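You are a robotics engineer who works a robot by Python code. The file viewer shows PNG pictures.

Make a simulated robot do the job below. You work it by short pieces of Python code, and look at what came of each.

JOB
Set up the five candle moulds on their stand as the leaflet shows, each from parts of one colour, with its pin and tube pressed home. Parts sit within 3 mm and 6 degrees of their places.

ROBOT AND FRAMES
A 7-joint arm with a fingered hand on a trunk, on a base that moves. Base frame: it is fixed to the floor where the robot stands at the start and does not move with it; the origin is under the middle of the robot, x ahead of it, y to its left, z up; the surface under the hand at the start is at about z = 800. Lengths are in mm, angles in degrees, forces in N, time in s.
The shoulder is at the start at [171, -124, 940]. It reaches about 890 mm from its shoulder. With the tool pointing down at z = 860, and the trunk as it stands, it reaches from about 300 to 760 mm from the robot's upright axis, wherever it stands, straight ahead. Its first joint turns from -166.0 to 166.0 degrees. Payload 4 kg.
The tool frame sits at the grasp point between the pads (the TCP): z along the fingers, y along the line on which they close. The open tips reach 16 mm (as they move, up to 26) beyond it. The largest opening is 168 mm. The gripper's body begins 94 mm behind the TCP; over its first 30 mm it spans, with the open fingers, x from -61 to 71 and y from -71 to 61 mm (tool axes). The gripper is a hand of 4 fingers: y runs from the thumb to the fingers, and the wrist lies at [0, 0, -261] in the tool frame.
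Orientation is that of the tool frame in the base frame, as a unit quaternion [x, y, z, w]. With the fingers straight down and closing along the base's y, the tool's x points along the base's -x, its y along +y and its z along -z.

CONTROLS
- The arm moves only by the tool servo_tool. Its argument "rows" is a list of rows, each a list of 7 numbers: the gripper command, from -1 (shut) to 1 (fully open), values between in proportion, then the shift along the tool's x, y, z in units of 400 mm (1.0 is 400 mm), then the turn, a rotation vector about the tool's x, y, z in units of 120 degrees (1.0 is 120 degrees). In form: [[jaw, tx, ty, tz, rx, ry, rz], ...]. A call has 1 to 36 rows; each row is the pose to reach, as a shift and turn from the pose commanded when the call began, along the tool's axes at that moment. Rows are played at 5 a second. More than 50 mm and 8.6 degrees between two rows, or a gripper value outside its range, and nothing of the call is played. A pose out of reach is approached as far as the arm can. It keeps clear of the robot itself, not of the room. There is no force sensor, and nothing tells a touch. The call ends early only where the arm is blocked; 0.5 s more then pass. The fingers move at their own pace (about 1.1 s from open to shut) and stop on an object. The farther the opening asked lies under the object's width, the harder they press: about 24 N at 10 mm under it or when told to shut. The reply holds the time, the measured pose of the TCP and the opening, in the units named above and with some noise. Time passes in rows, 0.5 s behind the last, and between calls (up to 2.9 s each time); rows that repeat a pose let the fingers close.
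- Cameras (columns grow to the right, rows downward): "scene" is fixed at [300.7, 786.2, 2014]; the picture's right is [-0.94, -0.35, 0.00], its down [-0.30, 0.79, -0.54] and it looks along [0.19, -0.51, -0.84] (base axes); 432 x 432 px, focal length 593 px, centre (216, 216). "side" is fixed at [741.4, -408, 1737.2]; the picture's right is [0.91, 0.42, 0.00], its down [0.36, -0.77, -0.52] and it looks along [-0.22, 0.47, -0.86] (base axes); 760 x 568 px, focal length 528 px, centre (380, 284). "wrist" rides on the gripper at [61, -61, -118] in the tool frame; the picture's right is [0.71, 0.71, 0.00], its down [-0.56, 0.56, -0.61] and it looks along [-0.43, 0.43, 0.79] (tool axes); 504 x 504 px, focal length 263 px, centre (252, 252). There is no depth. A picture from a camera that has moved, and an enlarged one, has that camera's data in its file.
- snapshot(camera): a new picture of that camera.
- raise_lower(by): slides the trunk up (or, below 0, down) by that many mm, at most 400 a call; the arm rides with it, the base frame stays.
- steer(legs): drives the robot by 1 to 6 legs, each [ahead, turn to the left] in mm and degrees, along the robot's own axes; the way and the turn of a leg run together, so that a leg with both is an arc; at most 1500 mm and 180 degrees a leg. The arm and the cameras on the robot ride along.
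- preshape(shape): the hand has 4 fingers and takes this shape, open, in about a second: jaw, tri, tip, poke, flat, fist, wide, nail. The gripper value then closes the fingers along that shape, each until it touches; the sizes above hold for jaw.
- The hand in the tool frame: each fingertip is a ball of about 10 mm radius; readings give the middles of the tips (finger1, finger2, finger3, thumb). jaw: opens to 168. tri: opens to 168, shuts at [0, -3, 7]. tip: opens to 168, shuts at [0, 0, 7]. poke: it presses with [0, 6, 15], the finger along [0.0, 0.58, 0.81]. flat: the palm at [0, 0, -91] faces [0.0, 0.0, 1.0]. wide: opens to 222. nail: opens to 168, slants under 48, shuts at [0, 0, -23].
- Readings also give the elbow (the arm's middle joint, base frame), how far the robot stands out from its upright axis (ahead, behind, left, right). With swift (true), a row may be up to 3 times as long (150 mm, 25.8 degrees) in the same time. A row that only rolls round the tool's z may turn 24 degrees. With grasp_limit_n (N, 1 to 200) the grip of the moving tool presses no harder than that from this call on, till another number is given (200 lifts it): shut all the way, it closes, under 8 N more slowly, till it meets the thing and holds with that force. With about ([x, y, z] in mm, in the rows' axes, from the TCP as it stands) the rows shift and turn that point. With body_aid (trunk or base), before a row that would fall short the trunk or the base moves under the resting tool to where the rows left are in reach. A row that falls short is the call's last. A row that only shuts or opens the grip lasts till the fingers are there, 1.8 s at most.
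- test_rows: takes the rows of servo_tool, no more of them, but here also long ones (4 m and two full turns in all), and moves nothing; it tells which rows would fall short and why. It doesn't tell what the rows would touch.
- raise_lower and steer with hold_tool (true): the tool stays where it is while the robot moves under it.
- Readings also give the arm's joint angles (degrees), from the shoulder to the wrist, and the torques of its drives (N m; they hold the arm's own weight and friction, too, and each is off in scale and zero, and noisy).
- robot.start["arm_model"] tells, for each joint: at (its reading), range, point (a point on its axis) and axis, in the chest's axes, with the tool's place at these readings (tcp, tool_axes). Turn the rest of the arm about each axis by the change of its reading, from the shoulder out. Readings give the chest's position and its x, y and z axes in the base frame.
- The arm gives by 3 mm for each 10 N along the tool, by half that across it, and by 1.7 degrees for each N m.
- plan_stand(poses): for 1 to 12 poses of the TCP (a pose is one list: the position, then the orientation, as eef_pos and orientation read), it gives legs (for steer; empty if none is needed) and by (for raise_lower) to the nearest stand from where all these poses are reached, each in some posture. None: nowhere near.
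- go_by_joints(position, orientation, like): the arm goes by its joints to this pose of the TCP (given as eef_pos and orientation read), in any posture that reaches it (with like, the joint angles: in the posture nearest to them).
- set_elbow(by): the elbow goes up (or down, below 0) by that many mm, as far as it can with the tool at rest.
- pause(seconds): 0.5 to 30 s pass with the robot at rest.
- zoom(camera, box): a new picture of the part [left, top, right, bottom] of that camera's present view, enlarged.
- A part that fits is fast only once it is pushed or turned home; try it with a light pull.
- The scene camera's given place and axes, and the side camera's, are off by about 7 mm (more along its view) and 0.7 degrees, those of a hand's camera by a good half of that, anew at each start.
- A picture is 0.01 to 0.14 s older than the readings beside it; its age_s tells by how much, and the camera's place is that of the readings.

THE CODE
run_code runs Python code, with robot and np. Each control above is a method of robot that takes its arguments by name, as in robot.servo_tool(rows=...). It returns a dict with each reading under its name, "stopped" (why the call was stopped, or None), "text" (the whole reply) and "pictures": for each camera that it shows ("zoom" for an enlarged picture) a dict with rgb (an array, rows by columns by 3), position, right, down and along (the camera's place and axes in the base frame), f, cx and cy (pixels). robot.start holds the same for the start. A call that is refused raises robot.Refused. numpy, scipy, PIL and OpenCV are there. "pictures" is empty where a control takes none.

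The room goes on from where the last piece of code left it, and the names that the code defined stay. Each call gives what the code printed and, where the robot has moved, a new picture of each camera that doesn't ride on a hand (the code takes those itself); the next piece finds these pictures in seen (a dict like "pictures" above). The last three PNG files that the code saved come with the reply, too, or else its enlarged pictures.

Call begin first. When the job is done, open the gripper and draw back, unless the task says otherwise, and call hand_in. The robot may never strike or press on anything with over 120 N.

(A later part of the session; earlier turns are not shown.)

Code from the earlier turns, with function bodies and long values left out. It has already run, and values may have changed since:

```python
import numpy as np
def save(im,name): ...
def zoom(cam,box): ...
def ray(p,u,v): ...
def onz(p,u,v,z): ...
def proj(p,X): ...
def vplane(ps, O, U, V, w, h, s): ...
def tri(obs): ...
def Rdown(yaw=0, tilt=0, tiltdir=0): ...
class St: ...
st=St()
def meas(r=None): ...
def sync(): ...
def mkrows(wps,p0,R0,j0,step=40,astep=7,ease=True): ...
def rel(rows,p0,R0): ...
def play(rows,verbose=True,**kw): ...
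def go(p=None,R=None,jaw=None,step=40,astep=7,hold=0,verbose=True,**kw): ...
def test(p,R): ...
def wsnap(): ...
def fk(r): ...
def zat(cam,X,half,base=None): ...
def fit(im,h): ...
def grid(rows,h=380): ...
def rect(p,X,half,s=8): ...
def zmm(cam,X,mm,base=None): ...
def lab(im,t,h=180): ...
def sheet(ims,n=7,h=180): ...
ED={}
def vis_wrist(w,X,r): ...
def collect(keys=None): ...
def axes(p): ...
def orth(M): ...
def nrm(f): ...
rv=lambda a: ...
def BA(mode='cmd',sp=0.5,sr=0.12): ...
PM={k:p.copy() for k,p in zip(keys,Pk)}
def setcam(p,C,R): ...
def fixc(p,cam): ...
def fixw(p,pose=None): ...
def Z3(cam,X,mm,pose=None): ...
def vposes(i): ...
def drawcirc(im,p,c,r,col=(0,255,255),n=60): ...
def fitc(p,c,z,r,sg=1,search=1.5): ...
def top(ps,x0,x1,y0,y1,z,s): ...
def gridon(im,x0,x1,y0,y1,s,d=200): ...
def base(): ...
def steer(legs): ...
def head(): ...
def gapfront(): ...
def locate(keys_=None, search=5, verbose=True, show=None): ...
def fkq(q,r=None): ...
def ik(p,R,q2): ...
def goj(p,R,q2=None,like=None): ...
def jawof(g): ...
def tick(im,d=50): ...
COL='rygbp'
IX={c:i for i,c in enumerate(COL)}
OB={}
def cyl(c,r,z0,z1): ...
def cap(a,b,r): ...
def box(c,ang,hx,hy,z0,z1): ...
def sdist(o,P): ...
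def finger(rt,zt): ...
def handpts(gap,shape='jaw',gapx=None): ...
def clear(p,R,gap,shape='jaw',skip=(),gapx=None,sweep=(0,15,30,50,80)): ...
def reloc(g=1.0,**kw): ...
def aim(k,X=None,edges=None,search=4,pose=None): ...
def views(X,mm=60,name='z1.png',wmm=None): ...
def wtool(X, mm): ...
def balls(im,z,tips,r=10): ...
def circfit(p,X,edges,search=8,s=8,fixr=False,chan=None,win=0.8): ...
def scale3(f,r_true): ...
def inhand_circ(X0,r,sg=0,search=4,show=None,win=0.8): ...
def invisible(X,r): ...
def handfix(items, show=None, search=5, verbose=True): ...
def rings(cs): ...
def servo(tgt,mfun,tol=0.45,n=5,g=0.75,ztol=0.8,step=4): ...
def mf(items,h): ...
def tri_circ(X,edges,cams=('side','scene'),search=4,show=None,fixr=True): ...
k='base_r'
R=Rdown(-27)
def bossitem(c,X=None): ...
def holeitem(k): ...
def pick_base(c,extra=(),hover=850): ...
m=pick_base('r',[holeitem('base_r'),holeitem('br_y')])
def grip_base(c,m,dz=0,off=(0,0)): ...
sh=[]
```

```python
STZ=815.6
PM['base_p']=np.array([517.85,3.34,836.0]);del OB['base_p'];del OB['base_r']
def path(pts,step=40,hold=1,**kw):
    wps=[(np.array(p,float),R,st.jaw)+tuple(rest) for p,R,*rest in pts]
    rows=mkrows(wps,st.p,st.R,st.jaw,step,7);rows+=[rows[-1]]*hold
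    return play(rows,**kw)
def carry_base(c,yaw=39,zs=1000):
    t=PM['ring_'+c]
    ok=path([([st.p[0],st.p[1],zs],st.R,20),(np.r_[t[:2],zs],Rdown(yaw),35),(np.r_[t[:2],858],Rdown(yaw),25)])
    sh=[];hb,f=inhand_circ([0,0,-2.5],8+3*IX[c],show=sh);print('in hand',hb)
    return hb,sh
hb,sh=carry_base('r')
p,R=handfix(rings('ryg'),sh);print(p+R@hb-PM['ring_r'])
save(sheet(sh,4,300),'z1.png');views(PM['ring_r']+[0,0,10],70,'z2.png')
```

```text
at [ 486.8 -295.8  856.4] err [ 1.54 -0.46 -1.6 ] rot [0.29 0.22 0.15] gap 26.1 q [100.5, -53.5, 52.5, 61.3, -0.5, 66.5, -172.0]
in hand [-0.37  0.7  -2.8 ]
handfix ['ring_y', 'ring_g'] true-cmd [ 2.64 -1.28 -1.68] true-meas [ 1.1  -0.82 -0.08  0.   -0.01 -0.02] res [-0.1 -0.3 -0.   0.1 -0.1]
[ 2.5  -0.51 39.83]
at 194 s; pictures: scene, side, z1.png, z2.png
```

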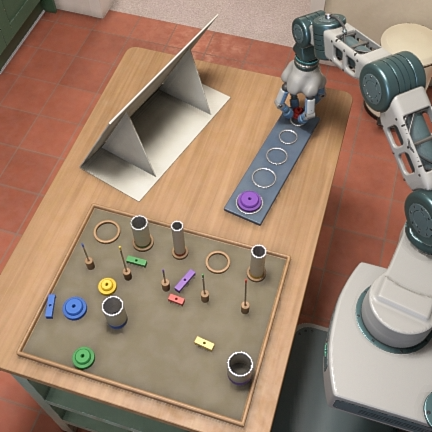

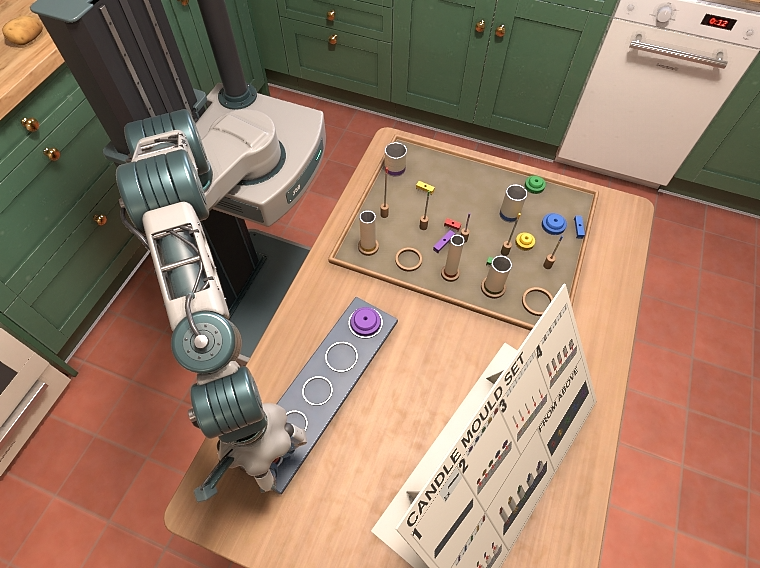

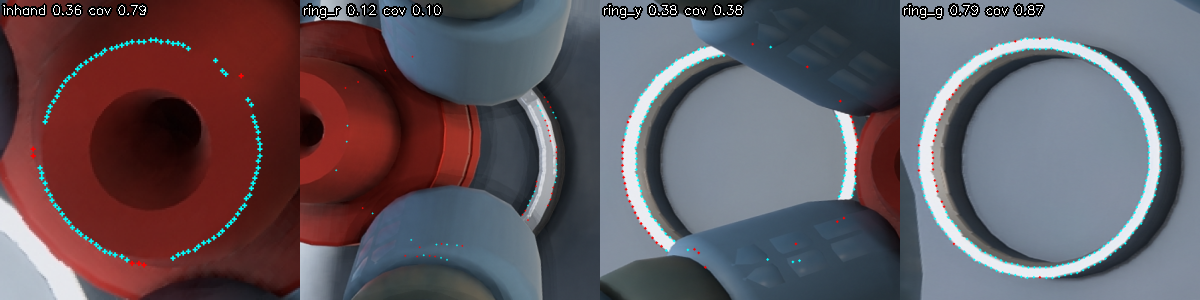

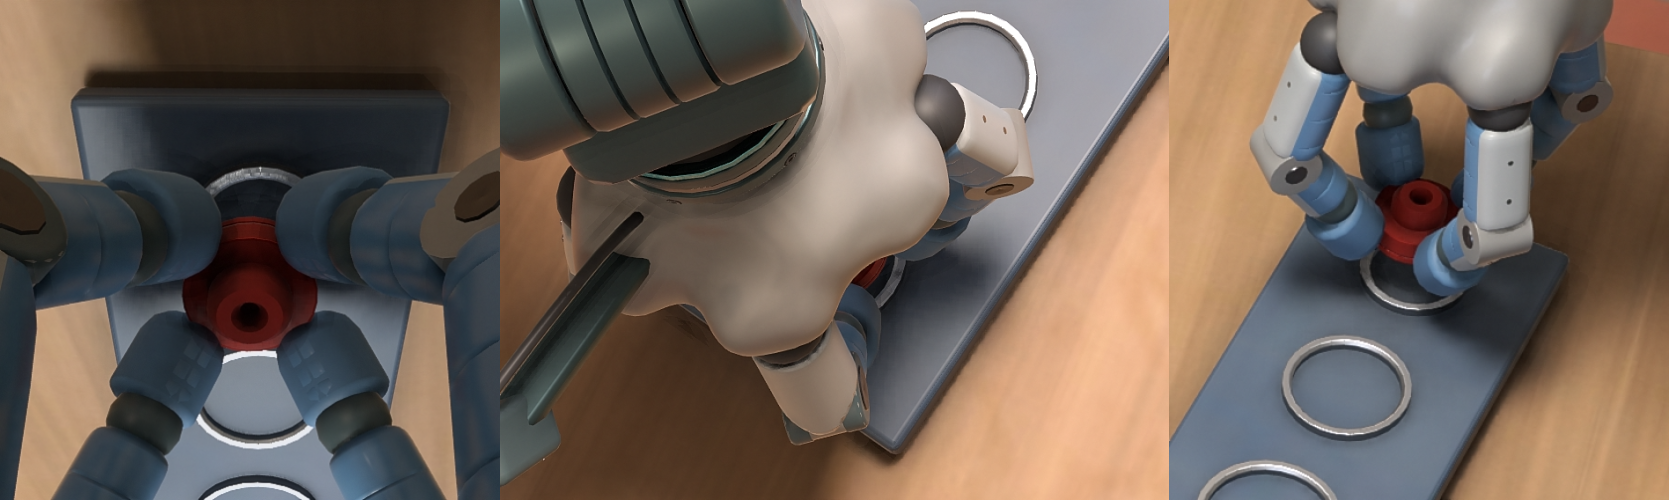

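```python
go(R=Rdown(30),hold=1)
def check_fixed(X,edges,cams=('scene',),show=None):
    for cam in cams:
        z=Z3(cam,X,25);f=circfit(z,X,edges,search=3,fixr=True)
        print(' ',cam,'sees',(f['X']-X)[:2],'cov %.2f'%f['cover'])
        if show is not None: show.append(lab(f['im'],cam,300))
m=mf(rings('yg'),hb);t=PM['ring_r']
servo(np.r_[t[:2],STZ+20+9],m,tol=0.8,step=6)
servo(np.r_[t[:2],STZ+20+5.5],m)
sh=[];check_fixed(st.true[0]+st.true[1]@hb,[(8,0)],show=sh);handfix(rings('yg'),sh);print(inhand_circ(hb,8,show=sh)[0])
save(sheet(sh,4,300),'z1.png');views(PM['ring_r']+[0,0,10],40,'z2.png')
```

```text
at [ 487.6 -294.4  856.2] err [ 2.34  0.94 -1.8 ] rot [ 0.36 -0.02  0.27] gap 26.0 q [100.3, -53.3, 52.1, 61.6, -0.6, 66.6, -163.0]
servo left [-0.2  -0.47  0.36] after 1 gap 26.0 tq [-17.39, -6.17]
servo left [-0.15 -0.09  0.14] after 2 gap 26.0 tq [-17.32, -6.03]
  scene sees [0.07 0.45] cov 0.59
handfix ['ring_y'] true-cmd [ 2.66 -0.09 -1.66] true-meas [ 1.64 -0.11 -0.46 -0.01 -0.   -0.01] res [-0.1 -0.   0.2]
[-0.35  0.64 -2.78]
at 199 s; pictures: scene, side, z1.png, z2.png
```

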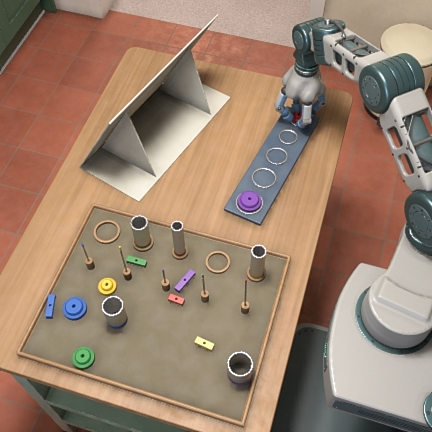

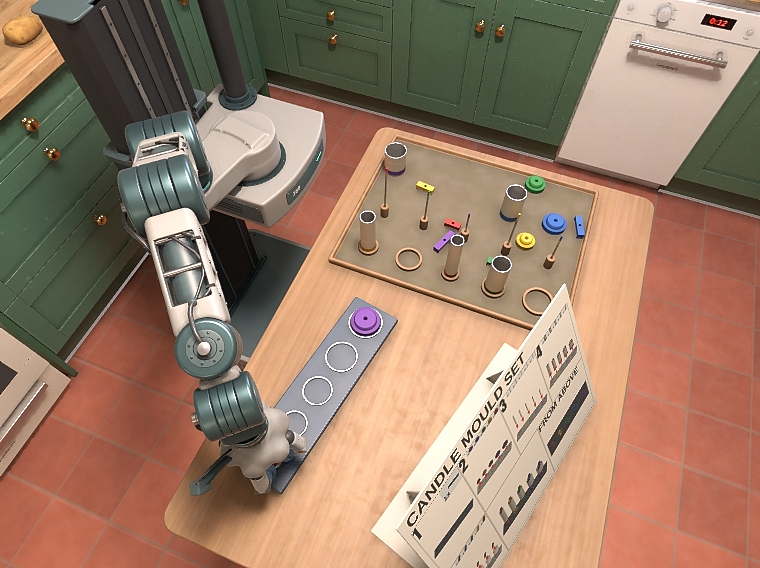

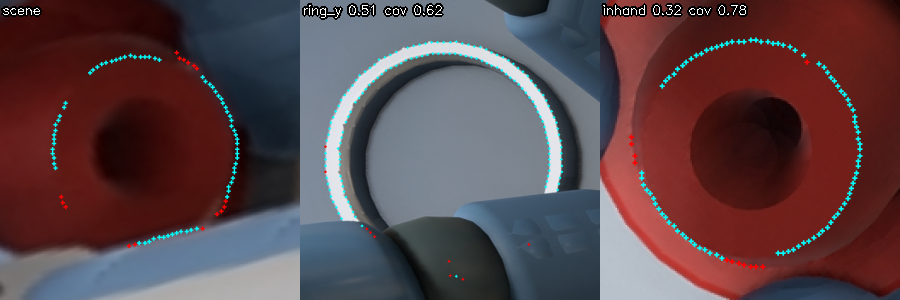

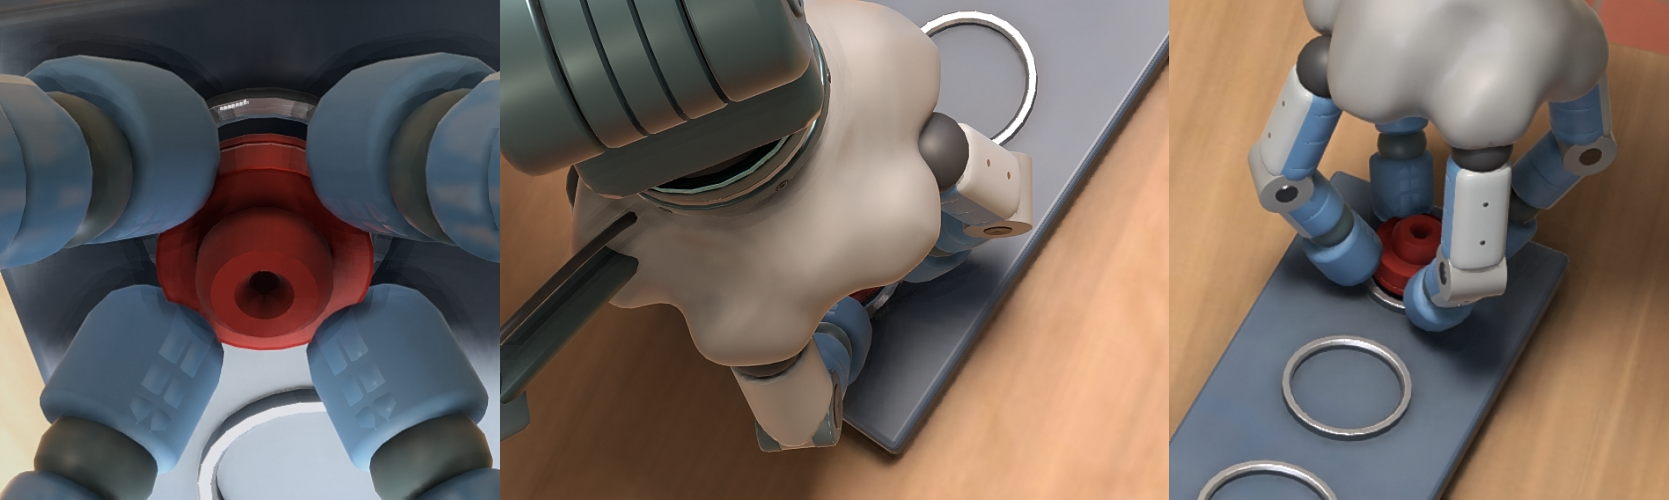

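```python
def release_base(c,m):
    t=PM['ring_'+c];d=35+6*IX[c]
    servo(np.r_[t[:2],STZ+20+2.2],m,tol=0.8,n=2)
    go(jaw=jawof(d+1),hold=2,verbose=False);go(jaw=jawof(d+13),hold=2,verbose=False)
    go(st.p+[0,0,60],step=15,hold=1)
    views(t+[0,0,10],45,'z1.png')
release_base('r',m)
k='base_b'
print([(y,)+clear(np.r_[PM[k][:2],824.4],Rdown(y),53+7,skip=[k]) for y in range(-32,-17,2)])
R=Rdown(-25)
path([([st.p[0],st.p[1],1010],st.R),([520,150,1010],Rdown(0))])
print(test(np.r_[PM[k][:2],1000],R))
go(np.r_[PM[k][:2],1000],R,jaw=jawof(60),hold=1)
print(test(np.r_[PM[k][:2],824],R))
sh=[];print(tri_circ(PM['ring_r']+[0,0,16.5],[(8,0)],show=sh));save(sheet(sh,4,300),'z2.png')
```

```text
servo left [-0.04  0.26 -0.45] after 1 gap 26.0 tq [-17.16, -5.83]
at [ 485.5 -296.   894.3] err [ 2.84  0.01 -2.37] rot [ 0.28 -0.16  0.27] gap 48.2 q [98.7, -51.1, 47.8, 61.3, -0.8, 71.2, -163.4]
[(-32, 2.9, 'br_b', 'f2'), (-30, 4.1, 'br_b', 'f2'), (-28, 5.4, 'br_b', 'f2'), (-26, 6.8, 'br_b', 'f2'), (-24, 6.1, 'br_b', 'f3'), (-22, 5.1, 'br_b', 'f3'), (-20, 4.2, 'br_b', 'f3'), (-18, 3.3, 'br_b', 'f3')]
at [ 519.   150.8 1008.4] err [-1.   0.8 -1.6] rot [0.34 0.   0.34] gap 48.2 q [82.3, -93.9, 9.3, 97.8, -1.0, 72.8, -73.9]
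every row is in reach
fingertips at the last pose, as now bent (base frame): [[752.0, 417.0, 993.0], [796.0, 433.0, 993.0], [812.0, 389.0, 992.0], [768.0, 373.0, 993.0]]
at [785.4 401.2 998.5] err [ 2.24 -0.2  -1.5 ] rot [0.05 0.22 0.18] gap 58.6 q [-11.4, -1.6, 50.0, 37.2, 2.1, 92.9, -50.5]
every row is in reach
fingertips at the last pose, as now bent (base frame): [[746.0, 420.0, 817.0], [798.0, 439.0, 816.0], [817.0, 387.0, 816.0], [765.0, 368.0, 816.0]]
(array([ 483.57, -295.36,  835.61]), [1.8, 1.8], [np.float64(1.0), np.float64(0.23)])
at 212 s; pictures: scene, side, z1.png, z2.png
```

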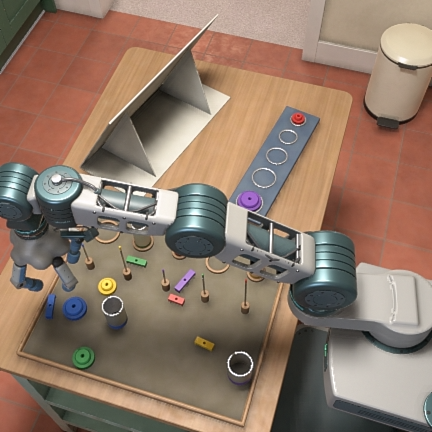

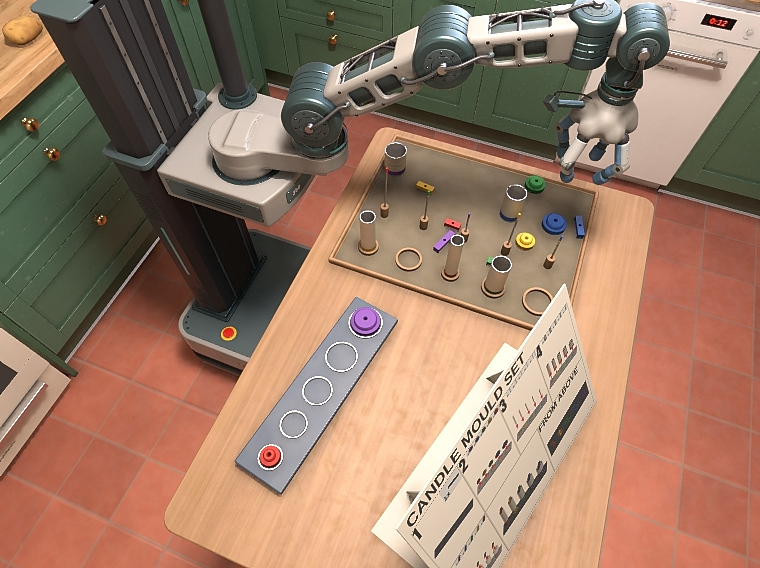

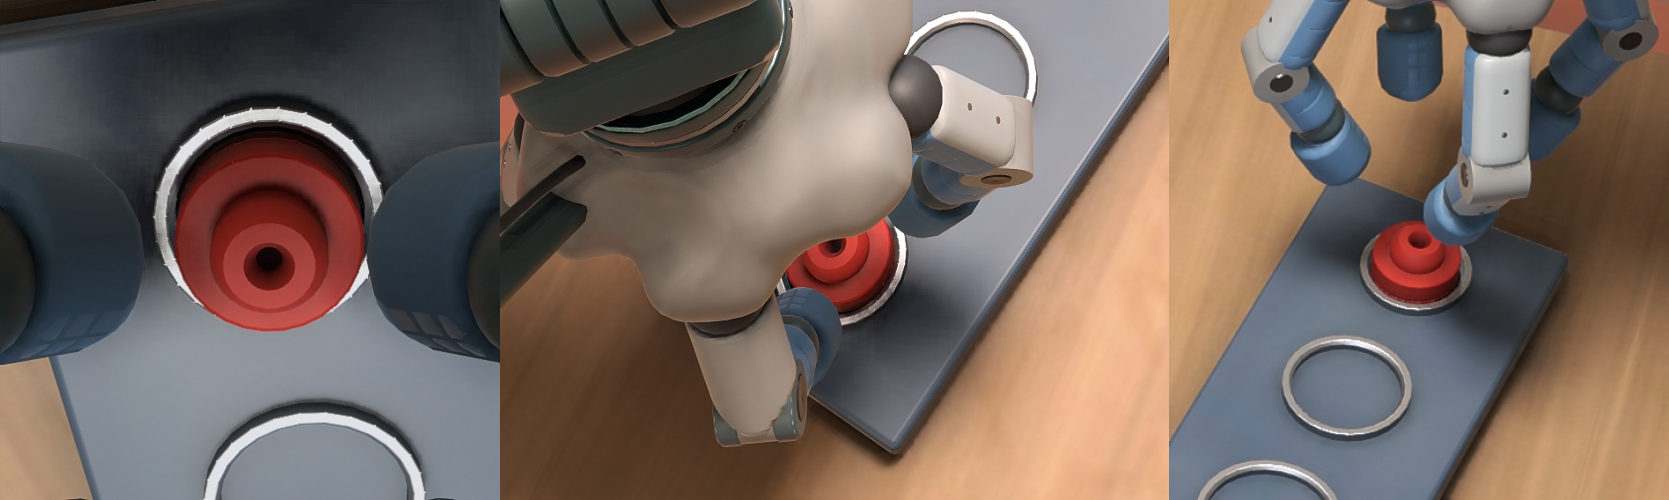

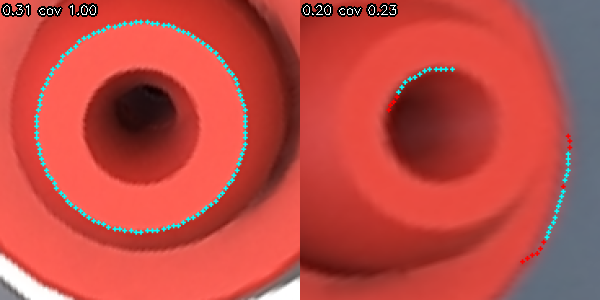

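```python
for c in COL: ED['base_'+c]=[(4.4,1)]
def seat(c,cams=('side','scene')):
    sh=[];X,e,cv=tri_circ(np.r_[PM['ring_'+c][:2],835.8],[(4.4,1)],cams=cams,show=sh,search=3);print('seat',c,X,'off',(X-PM['ring_'+c])[:2],e,cv);return X
PM['base_r']=seat('r');seat('p')
m=pick_base('b',[holeitem('base_b'),holeitem('br_b')],hover=855)
views(PM[k]+[0,0,10],90,'z2.png')
```

```text
seat r [ 485.41 -294.73  835.78] off [0.15 0.62] [0.0, 0.0] [np.float64(0.92), np.float64(0.98)]
seat p [517.86   3.32 836.09] off [-0.07  0.08] [0.0, 0.0] [np.float64(0.78), np.float64(0.9)]
at [780.7 402.5 853.7] err [-2.46  1.1  -1.3 ] rot [0.05 0.22 0.04] gap 58.6 q [-12.9, 0.5, 52.3, 62.1, -0.3, 65.8, -48.6]
handfix ['boss_b', 'base_b', 'br_b'] true-cmd [-3.25  3.11 -1.41] true-meas [-0.79  2.01 -0.11  0.03 -0.06  0.04] res [ 0.4 -1.5  1.3 -0.6  0.2 -0.5  0.2  0.7 -0. ]
at 215 s; pictures: scene, side, z3.png, z2.png
```

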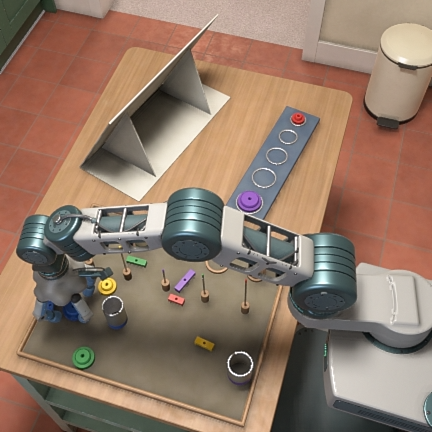

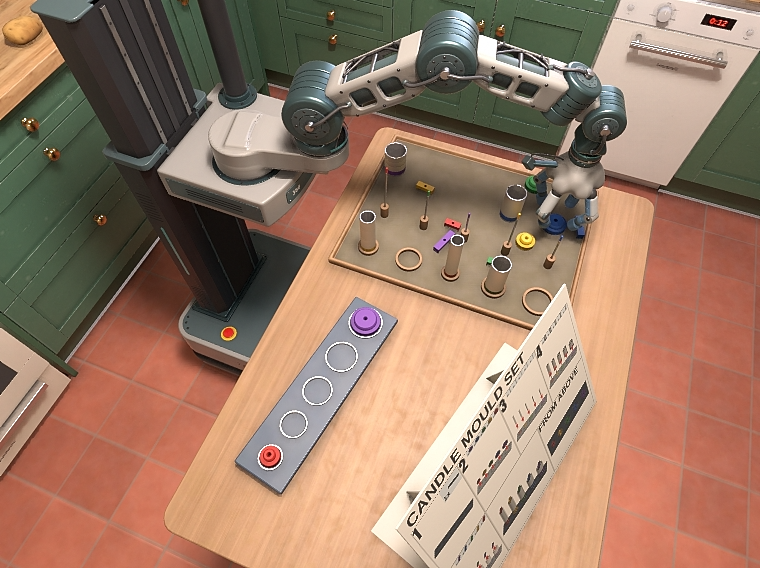

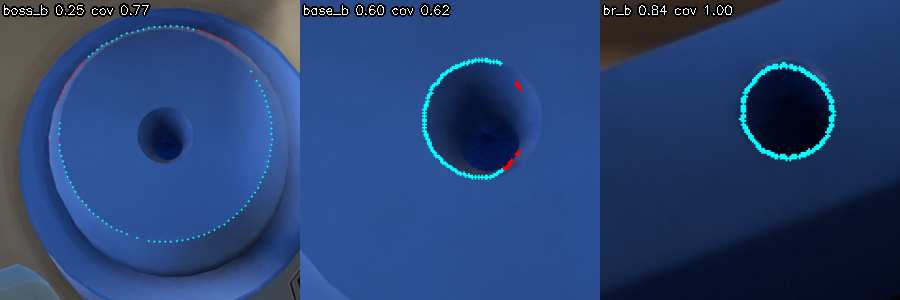

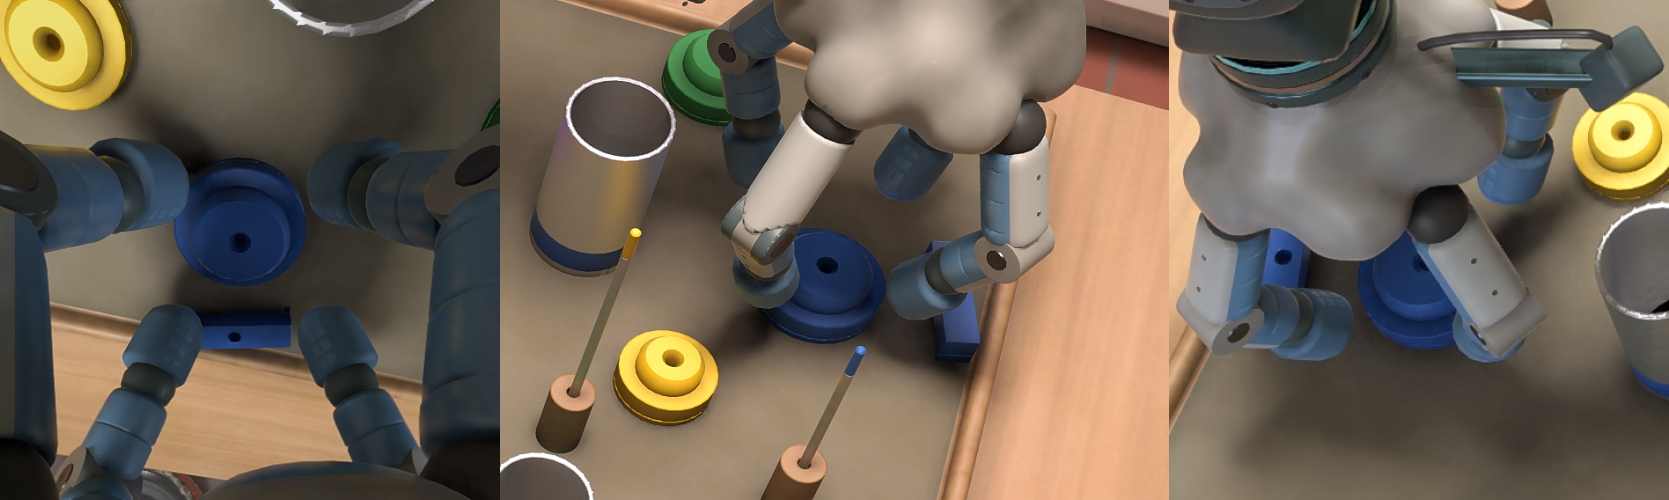

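```python
go(jaw=jawof(63),hold=2)
servo(np.r_[PM[k][:2],840],m,tol=0.8,n=3,step=8)
hb=grip_base('b',m)
```

```text
at [780.8 402.5 853.8] err [-2.36  1.1  -1.2 ] rot [-0.04  0.36  0.04] gap 62.2 q [-12.9, 0.5, 52.3, 62.1, -0.3, 65.8, -48.6]
servo left [-0.62  0.31  0.67] after 2 gap 62.2 tq [-17.14, -5.76]
servo left [-0.79  0.68 -0.04] after 1 gap 62.2 tq [-17.07, -5.98]
servo left [ 1.06 -0.44  0.03] after 2 gap 62.2 tq [-17.17, -5.53]
at [783.4 400.4 824. ] err [-1.29  1.82 -1.35] rot [-0.04  0.36  0.04] gap 48.7 q [-12.6, 0.4, 55.7, 62.1, -0.2, 62.4, -48.9]
[[32.2, 0.3, 5.7], [0.2, 32.6, 6.6], [-33.6, 0.5, 6.9], [0.4, -32.7, 6.9]]
at [781.9 400.7 835.6] err [-2.79  2.12 -1.75] rot [-0.04  0.36  0.04] gap 48.7 q [-12.6, 0.4, 54.2, 62.4, -0.2, 63.6, -48.9]
in hand [-0.83 -0.17 -2.84] 0.75
at 224 s; pictures: scene, side, z3.png, z2.png
```

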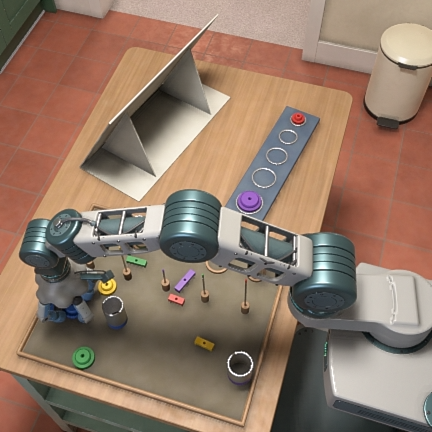

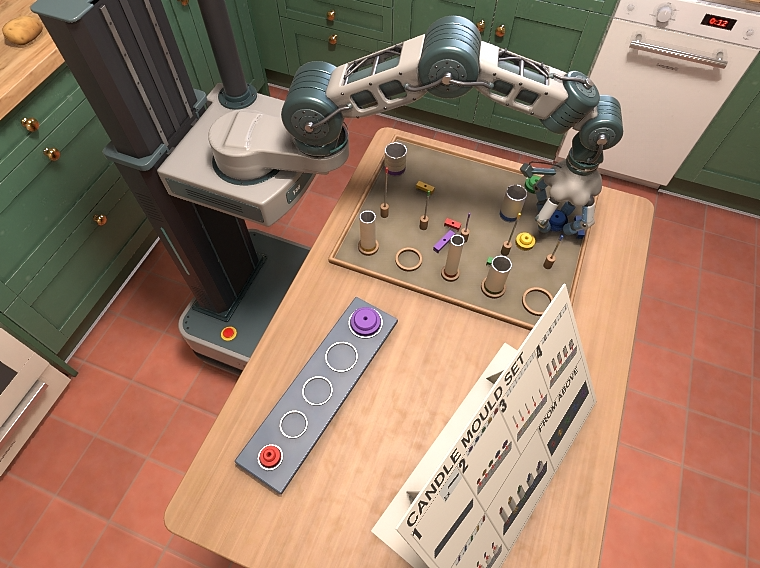

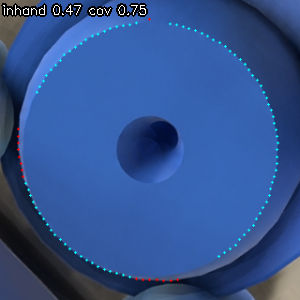

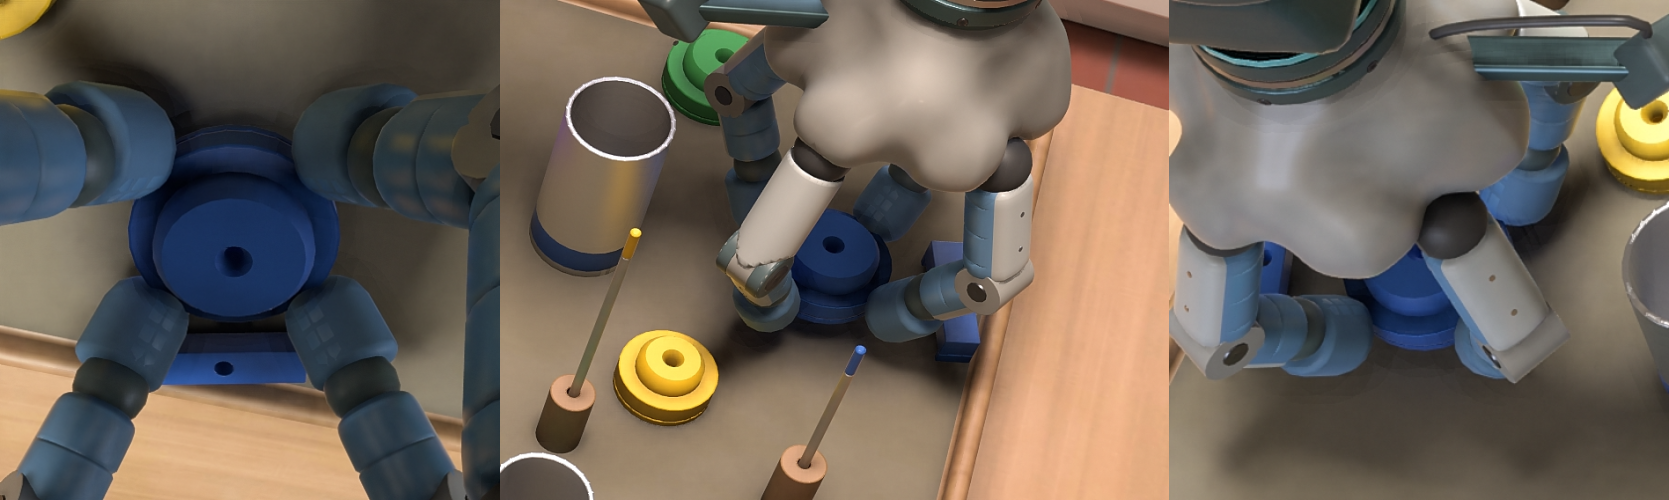

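```python
del OB['base_b']
OB['sb_p']=[cyl(PM['base_p'],29.5,815,826),cyl(PM['base_p'],22,815,836)];OB['sb_r']=[cyl(PM['base_r'],17.5,815,826),cyl(PM['base_r'],10,815,836)]
def pathclear(pts,gap,shape='jaw',skip=(),held=None):
    wps=[(np.array(p,float),R,0) for p,R,*rest in pts]
    rows=mkrows(wps,st.p,st.R,0,10,4,ease=False);best=(1e9,)
    for p,R,_ in rows:
        c=clear(p,R,gap,shape,skip,sweep=(0,))
        if held is not None:
            Ph=p+held[0]@R.T
            for k_,os in OB.items():
                if k_ in skip: continue
                for o in os:
                    d=(sdist(o,Ph)-held[1]).min()
                    if d<c[0]: c=(round(float(d),1),k_,'held')
        if c[0]<best[0]: best=c+(p.round(),)
    return best
def carry_base(c,yaw=30,zs=1000):
    t=PM['ring_'+c]
    pts=[([st.p[0],st.p[1],zs],st.R,20),([560,180,zs],Rdown(yaw),35),(np.r_[t[:2],zs-40],Rdown(yaw),35),(np.r_[t[:2],858],Rdown(yaw),25)]
    pc=pathclear(pts,st.last['finger_gap'],skip=['ring_'+c]);print(pc)
    assert pc[0]>4
    assert path(pts)
    sh=[];hb,f=inhand_circ([0,0,-2.5],8+3*IX[c],show=sh);print('in hand',hb)
    return hb,sh
hb,sh=carry_base('b')
items=rings('g')+[holeitem('base_p'),bossitem('p')]
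m=mf(items,hb);t=PM['ring_b']
servo(np.r_[t[:2],STZ+20+9],m,tol=0.8,step=6)
servo(np.r_[t[:2],STZ+20+5.5],m)
check_fixed(st.true[0]+st.true[1]@hb,[(4.4,1)],show=sh);handfix(items,sh);print(inhand_circ(hb,17,show=sh)[0])
save(sheet(sh,3,300),'z1.png');views(t+[0,0,10],45,'z2.png')
```

```text
(19.2, 'br_b', 'f2', array([785., 399., 847.]))
at [508.5 -81.1 856.3] err [-0.3  -0.56 -1.7 ] rot [0.05 0.25 0.27] gap 48.2 q [46.5, -6.6, 14.1, 126.2, 0.1, 39.9, -156.4]
in hand [-0.82 -0.58 -3.  ]
servo left [-0.11  0.6  -0.61] after 4 gap 48.8 tq [-9.92, -4.31]
servo left [ 0.13 -0.28  0.75] after 1 gap 48.8 tq [-10.01, -4.47]
  scene sees [0.01 0.11] cov 0.67
handfix ['ring_g', 'base_p', 'boss_p'] true-cmd [ 0.52 -0.23 -0.87] true-meas [-0.65 -0.87 -0.54  0.18 -0.01 -0.02] res [ 0.1 -0.1  1.4 -0.1 -0.7  0.2  0.1  1.1 -3.1]
[-0.96 -0.42 -3.04]
at 240 s; pictures: scene, side, z1.png, z2.png
```

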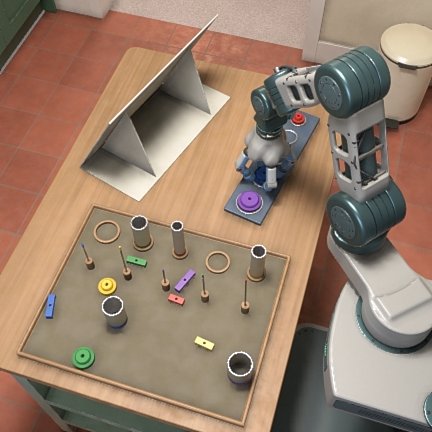

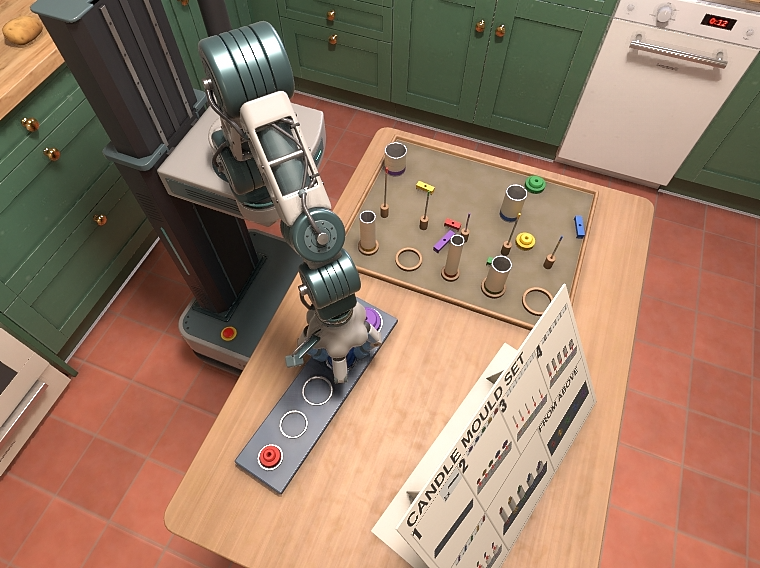

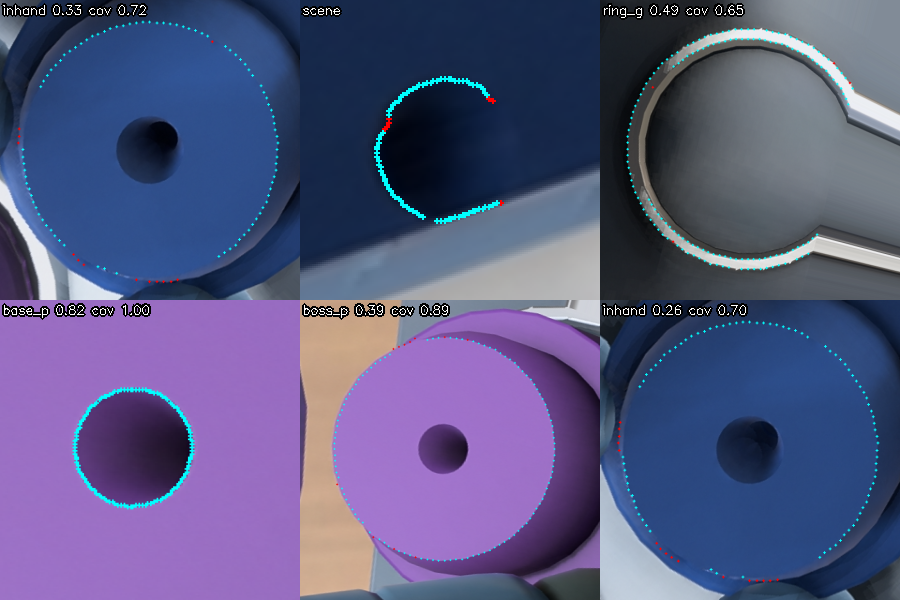

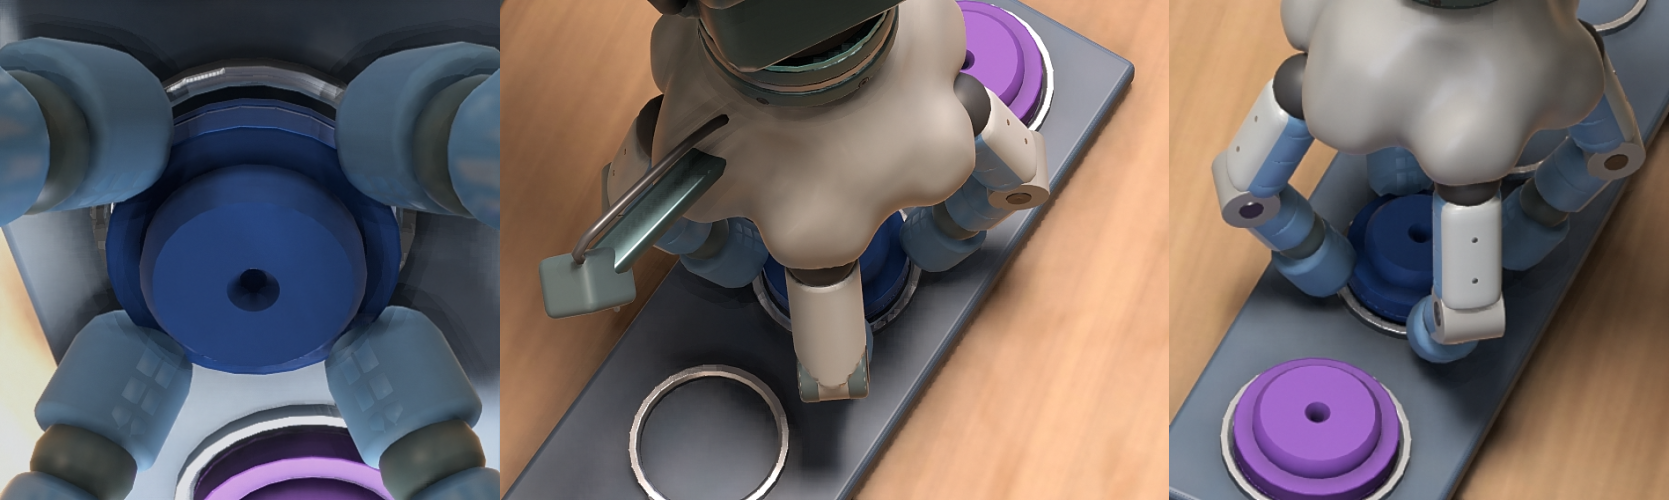

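```python
release_base('b',m)
k='base_y';res=[]
for az in range(10,100,10):
    for d in (10,13):
        off=d*np.array([np.cos(np.radians(az)),np.sin(np.radians(az))])
        for y in range(-100,-9,10):
            R=Rdown(y);p=np.r_[PM[k][:2]+off,824.6]
            # smallest gap that clears the base by 3 mm
            for g in range(44,90,2):
                tips=np.array([[1,0,0],[0,1,0],[-1,0,0],[0,-1,0]])*(9.5+g/2)@R.T+p
                if np.hypot(*(tips[:,:2]-PM[k][:2]).T).min()>20.5+10+2.5: break
            c1=clear(p,R,g,skip=[k],sweep=(0,25,50));res.append((c1,az,d,y,g))
res.sort(key=lambda a:-a[0][0]);print(*res[:12],sep='\n')
k='base_g'
print([(y,)+clear(np.r_[PM[k][:2],824.6],Rdown(y),47+9,'tip',skip=[k]) for y in range(-125,-50,5)])
```

```text
servo left [-0.02 -0.08  0.3 ] after 1 gap 48.8 tq [-10.18, -4.6]
at [508.4 -79.5 894.6] err [ 1.16  0.65 -1.08] rot [0.08 0.14 0.13] gap 66.6 q [46.6, -7.0, 8.3, 124.5, 0.1, 47.4, -156.1]
((7.2, 'pin_y', 'palm'), 40, 13, -90, 66)
((6.9, 'pin_y', 'palm'), 50, 13, -90, 66)
((6.8, 'pin_y', 'palm'), 50, 13, -70, 70)
((6.5, 'pin_y', 'palm'), 60, 13, -90, 70)
((6.5, 'tube_b', 'f1'), 60, 13, -70, 66)
((6.3, 'pin_y', 'palm'), 60, 13, -80, 66)
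((6.3, 'pin_y', 'palm'), 70, 13, -80, 70)
((6.2, 'pin_y', 'palm'), 50, 13, -80, 66)
((6.2, 'pin_y', 'palm'), 80, 13, -80, 72)
((6.1, 'pin_y', 'palm'), 30, 13, -90, 70)
((6.1, 'pin_y', 'palm'), 40, 13, -100, 66)
((6.1, 'pin_y', 'palm'), 40, 13, -70, 72)
[(-125, -5.4, 'rim', 'th'), (-120, -3.6, 'rim', 'th'), (-115, -12.0, 'tube_b', 'f3'), (-110, -21.2, 'tube_b', 'f3'), (-105, -30.3, 'tube_b', 'f3'), (-100, -24.3, 'tube_b', 'f3'), (-95, -15.1, 'tube_b', 'f3'), (-90, -5.9, 'tube_b', 'f3'), (-85, 3.1, 'tube_b', 'f3'), (-80, 11.3, 'rim', 'f2'), (-75, 8.2, 'rim', 'f2'), (-70, 5.3, 'rim', 'f2'), (-65, 2.5, 'rim', 'f2'), (-60, -0.2, 'rim', 'f2'), (-55, -2.5, 'rim', 'f2')]
at 245 s; pictures: scene, side, z1.png
```

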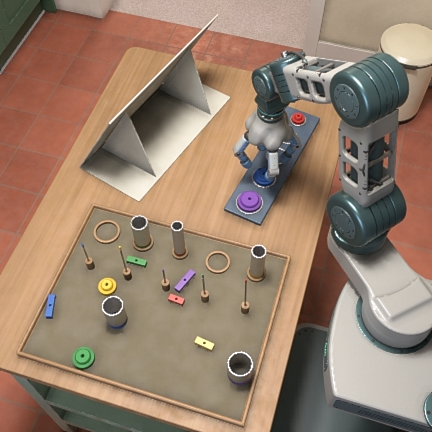

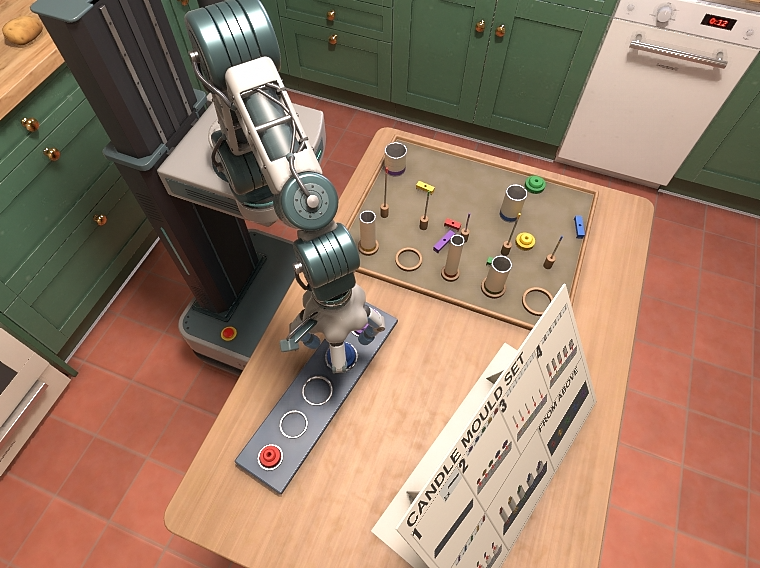

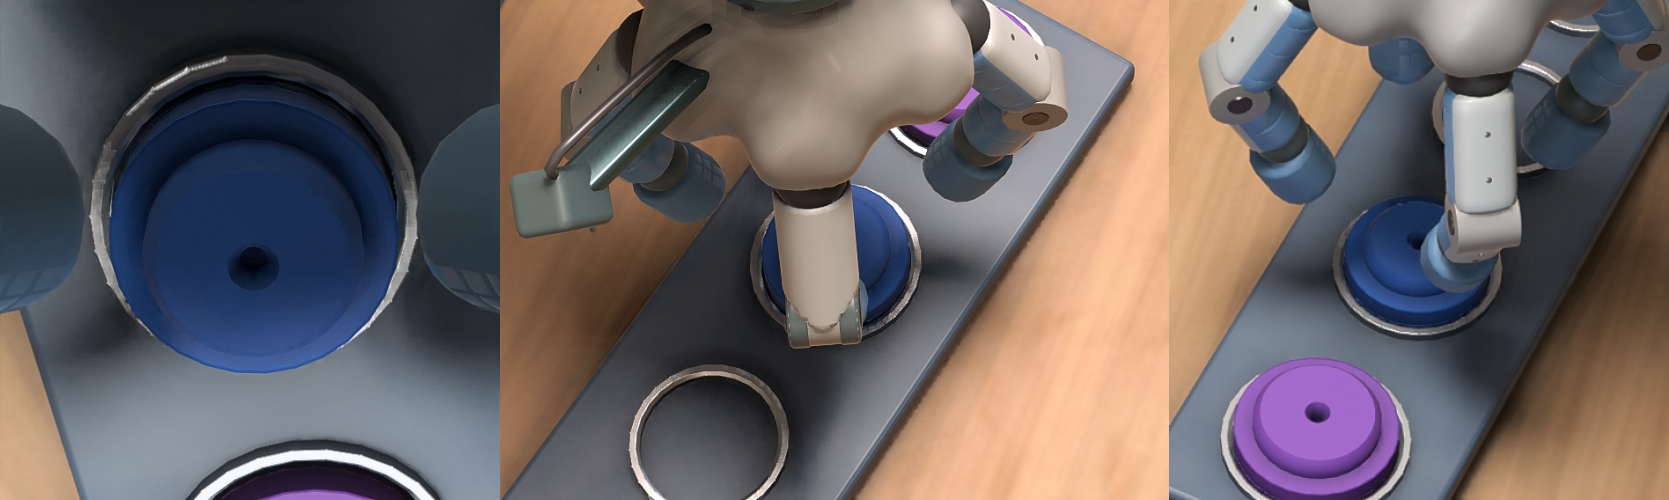

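```python
k='base_y';off=14*np.array([np.cos(np.radians(55)),np.sin(np.radians(55))]);R=Rdown(-82);xy=PM[k][:2]+off
print(clear(np.r_[xy,824.6],R,70,skip=[k]))
pts=[([st.p[0],st.p[1],1000],st.R),([560,200,1000],Rdown(-20)),(np.r_[xy,1000],R)]
print(pathclear(pts,70));path(pts);go(jaw=jawof(70),hold=1)
PM['base_b']=seat('b');OB['sb_b']=[cyl(PM['base_b'],26.5,815,826),cyl(PM['base_b'],19,815,836)]
items=[bossitem('y'),holeitem('base_y')]
m=mf(items,np.zeros(3))
go(np.r_[xy,880],step=20,hold=1)
servo(np.r_[xy,862],m,tol=1,step=8)
views(PM['pin_y']+[10,20,-10],70,'z1.png')
```

```text
(7.5, 'pin_y', 'palm')
(44.5, 'pin_y', 'f3', array([ 709.,  311., 1000.]))
at [747.8 342.6 998.7] err [-0.26  2.59 -1.3 ] rot [0.06 0.25 0.44] gap 66.7 q [-12.7, 6.5, 32.3, 67.0, -0.6, 80.9, 2.3]
at [747.8 342.4 998.5] err [-0.26  2.39 -1.5 ] rot [0.06 0.25 0.35] gap 70.2 q [-12.7, 6.5, 32.2, 67.2, -0.8, 80.8, 2.3]
seat b [507.71 -80.16 835.35] off [-1.1   0.38] [1.0, 1.0] [np.float64(0.8), np.float64(0.19)]
at [746.3 341.3 879.2] err [-1.76  1.29 -0.8 ] rot [0.06 0.25 0.35] gap 70.4 q [-13.2, 7.1, 38.5, 81.2, -0.2, 60.5, 1.6]
servo left [ 0.24 -0.56 -0.02] after 2 gap 70.4 tq [-14.93, -5.79]
at 255 s; pictures: scene, side, z1.png
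```

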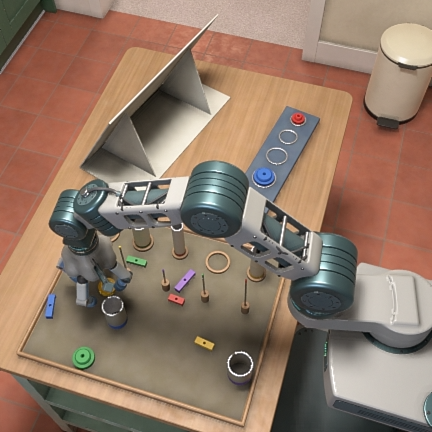

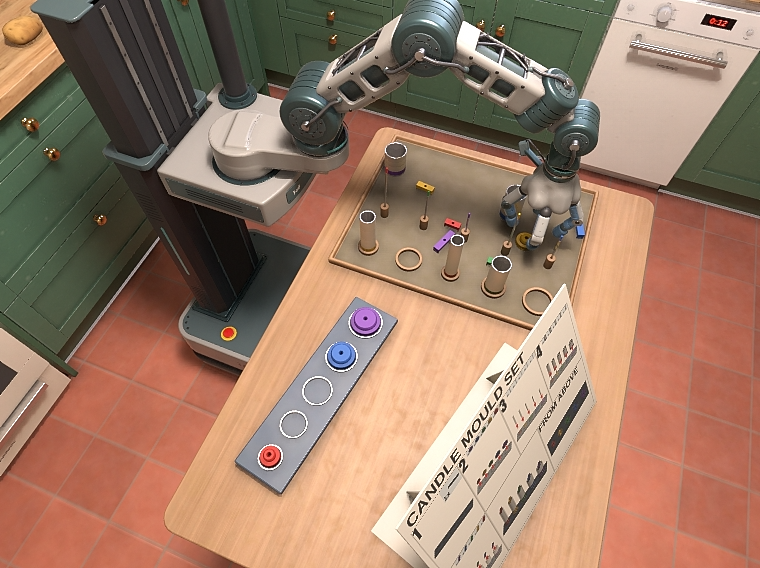

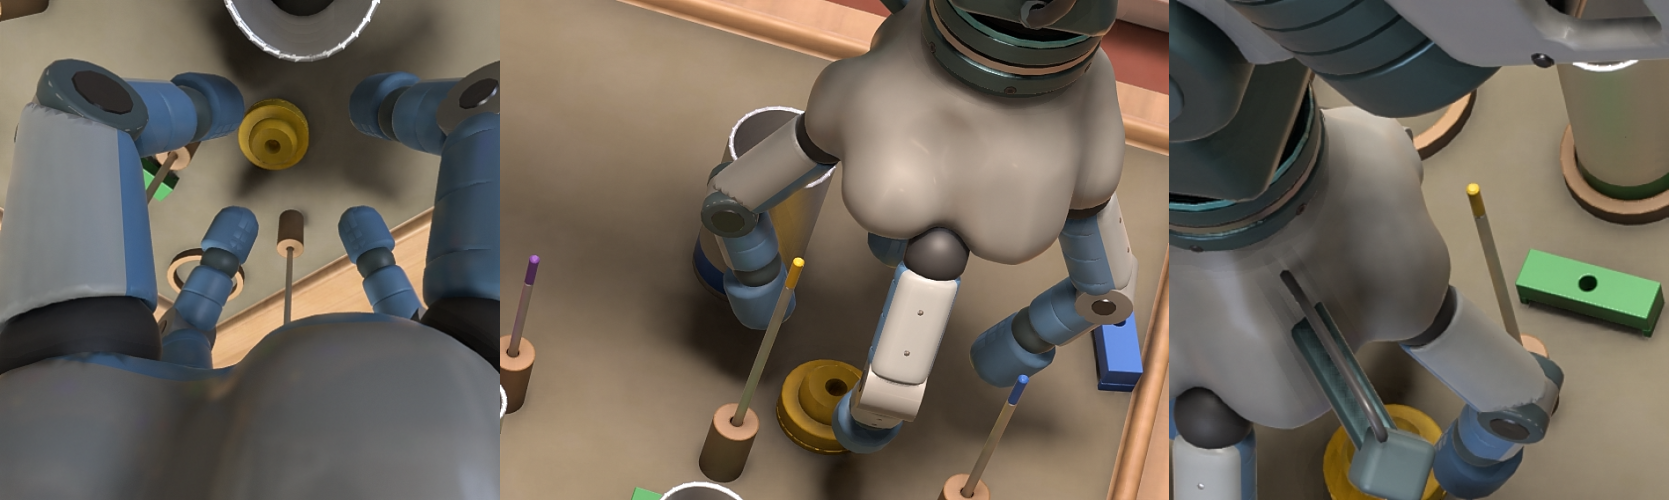

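```python
servo(np.r_[xy,842],m,tol=1,step=6,n=2)
views(PM['pin_y']+[10,20,-10],70,'z1.png')
servo(np.r_[xy,831],m,tol=1.0,n=2,step=6)
servo(np.r_[xy,824.6],m,tol=0.8,n=2,ztol=0.6)
for g in (62,54,46): go(jaw=jawof(g),hold=2,verbose=False,grasp_limit_n=10)
go(jaw=jawof(27),hold=5);print(st.last['fingertips'])
sh=[];hb,f=inhand_circ([0,0,-2.5],11,show=sh,search=8);print('in hand',hb,f['cover'])
save(sheet(sh,4,300),'z3.png');views(PM[k]+[0,0,40],90,'z2.png')
```

```text
servo left [-0.2   0.66  0.18] after 1 gap 70.4 tq [-15.11, -5.57]
Traceback (most recent call last):
  File "code15", line 14, in Z3
    if cam=='wrist': return fixw(zmm('wrist',X,mm,fixw(W0,pose)),pose)
                                 ~~~^^^^^^^^^^^^^^^^^^^^^^^^^^^^
  File "code11", line 42, in zmm
    return zat(cam,X,max(p['f']*mm/d,H/12),p)
  File "code10", line 9, in zat
    return zoom(cam,[u-hw,v-half,u+hw,v+half])
  File "code2", line 5, in zoom
    return robot.zoom(camera=cam,box=[float(b) for b in box])['pictures']['zoom']
           ~~~~~~~~~~^^^^^^^^^^^^^^^^^^^^^^^^^^^^^^^^^^^^^^^^
Refused: -4.544513771449033 is not a number from 0 to 504
at 256 s; pictures: scene, side, 708_zoom.png, 710_zoom.png, 711_zoom.png
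```

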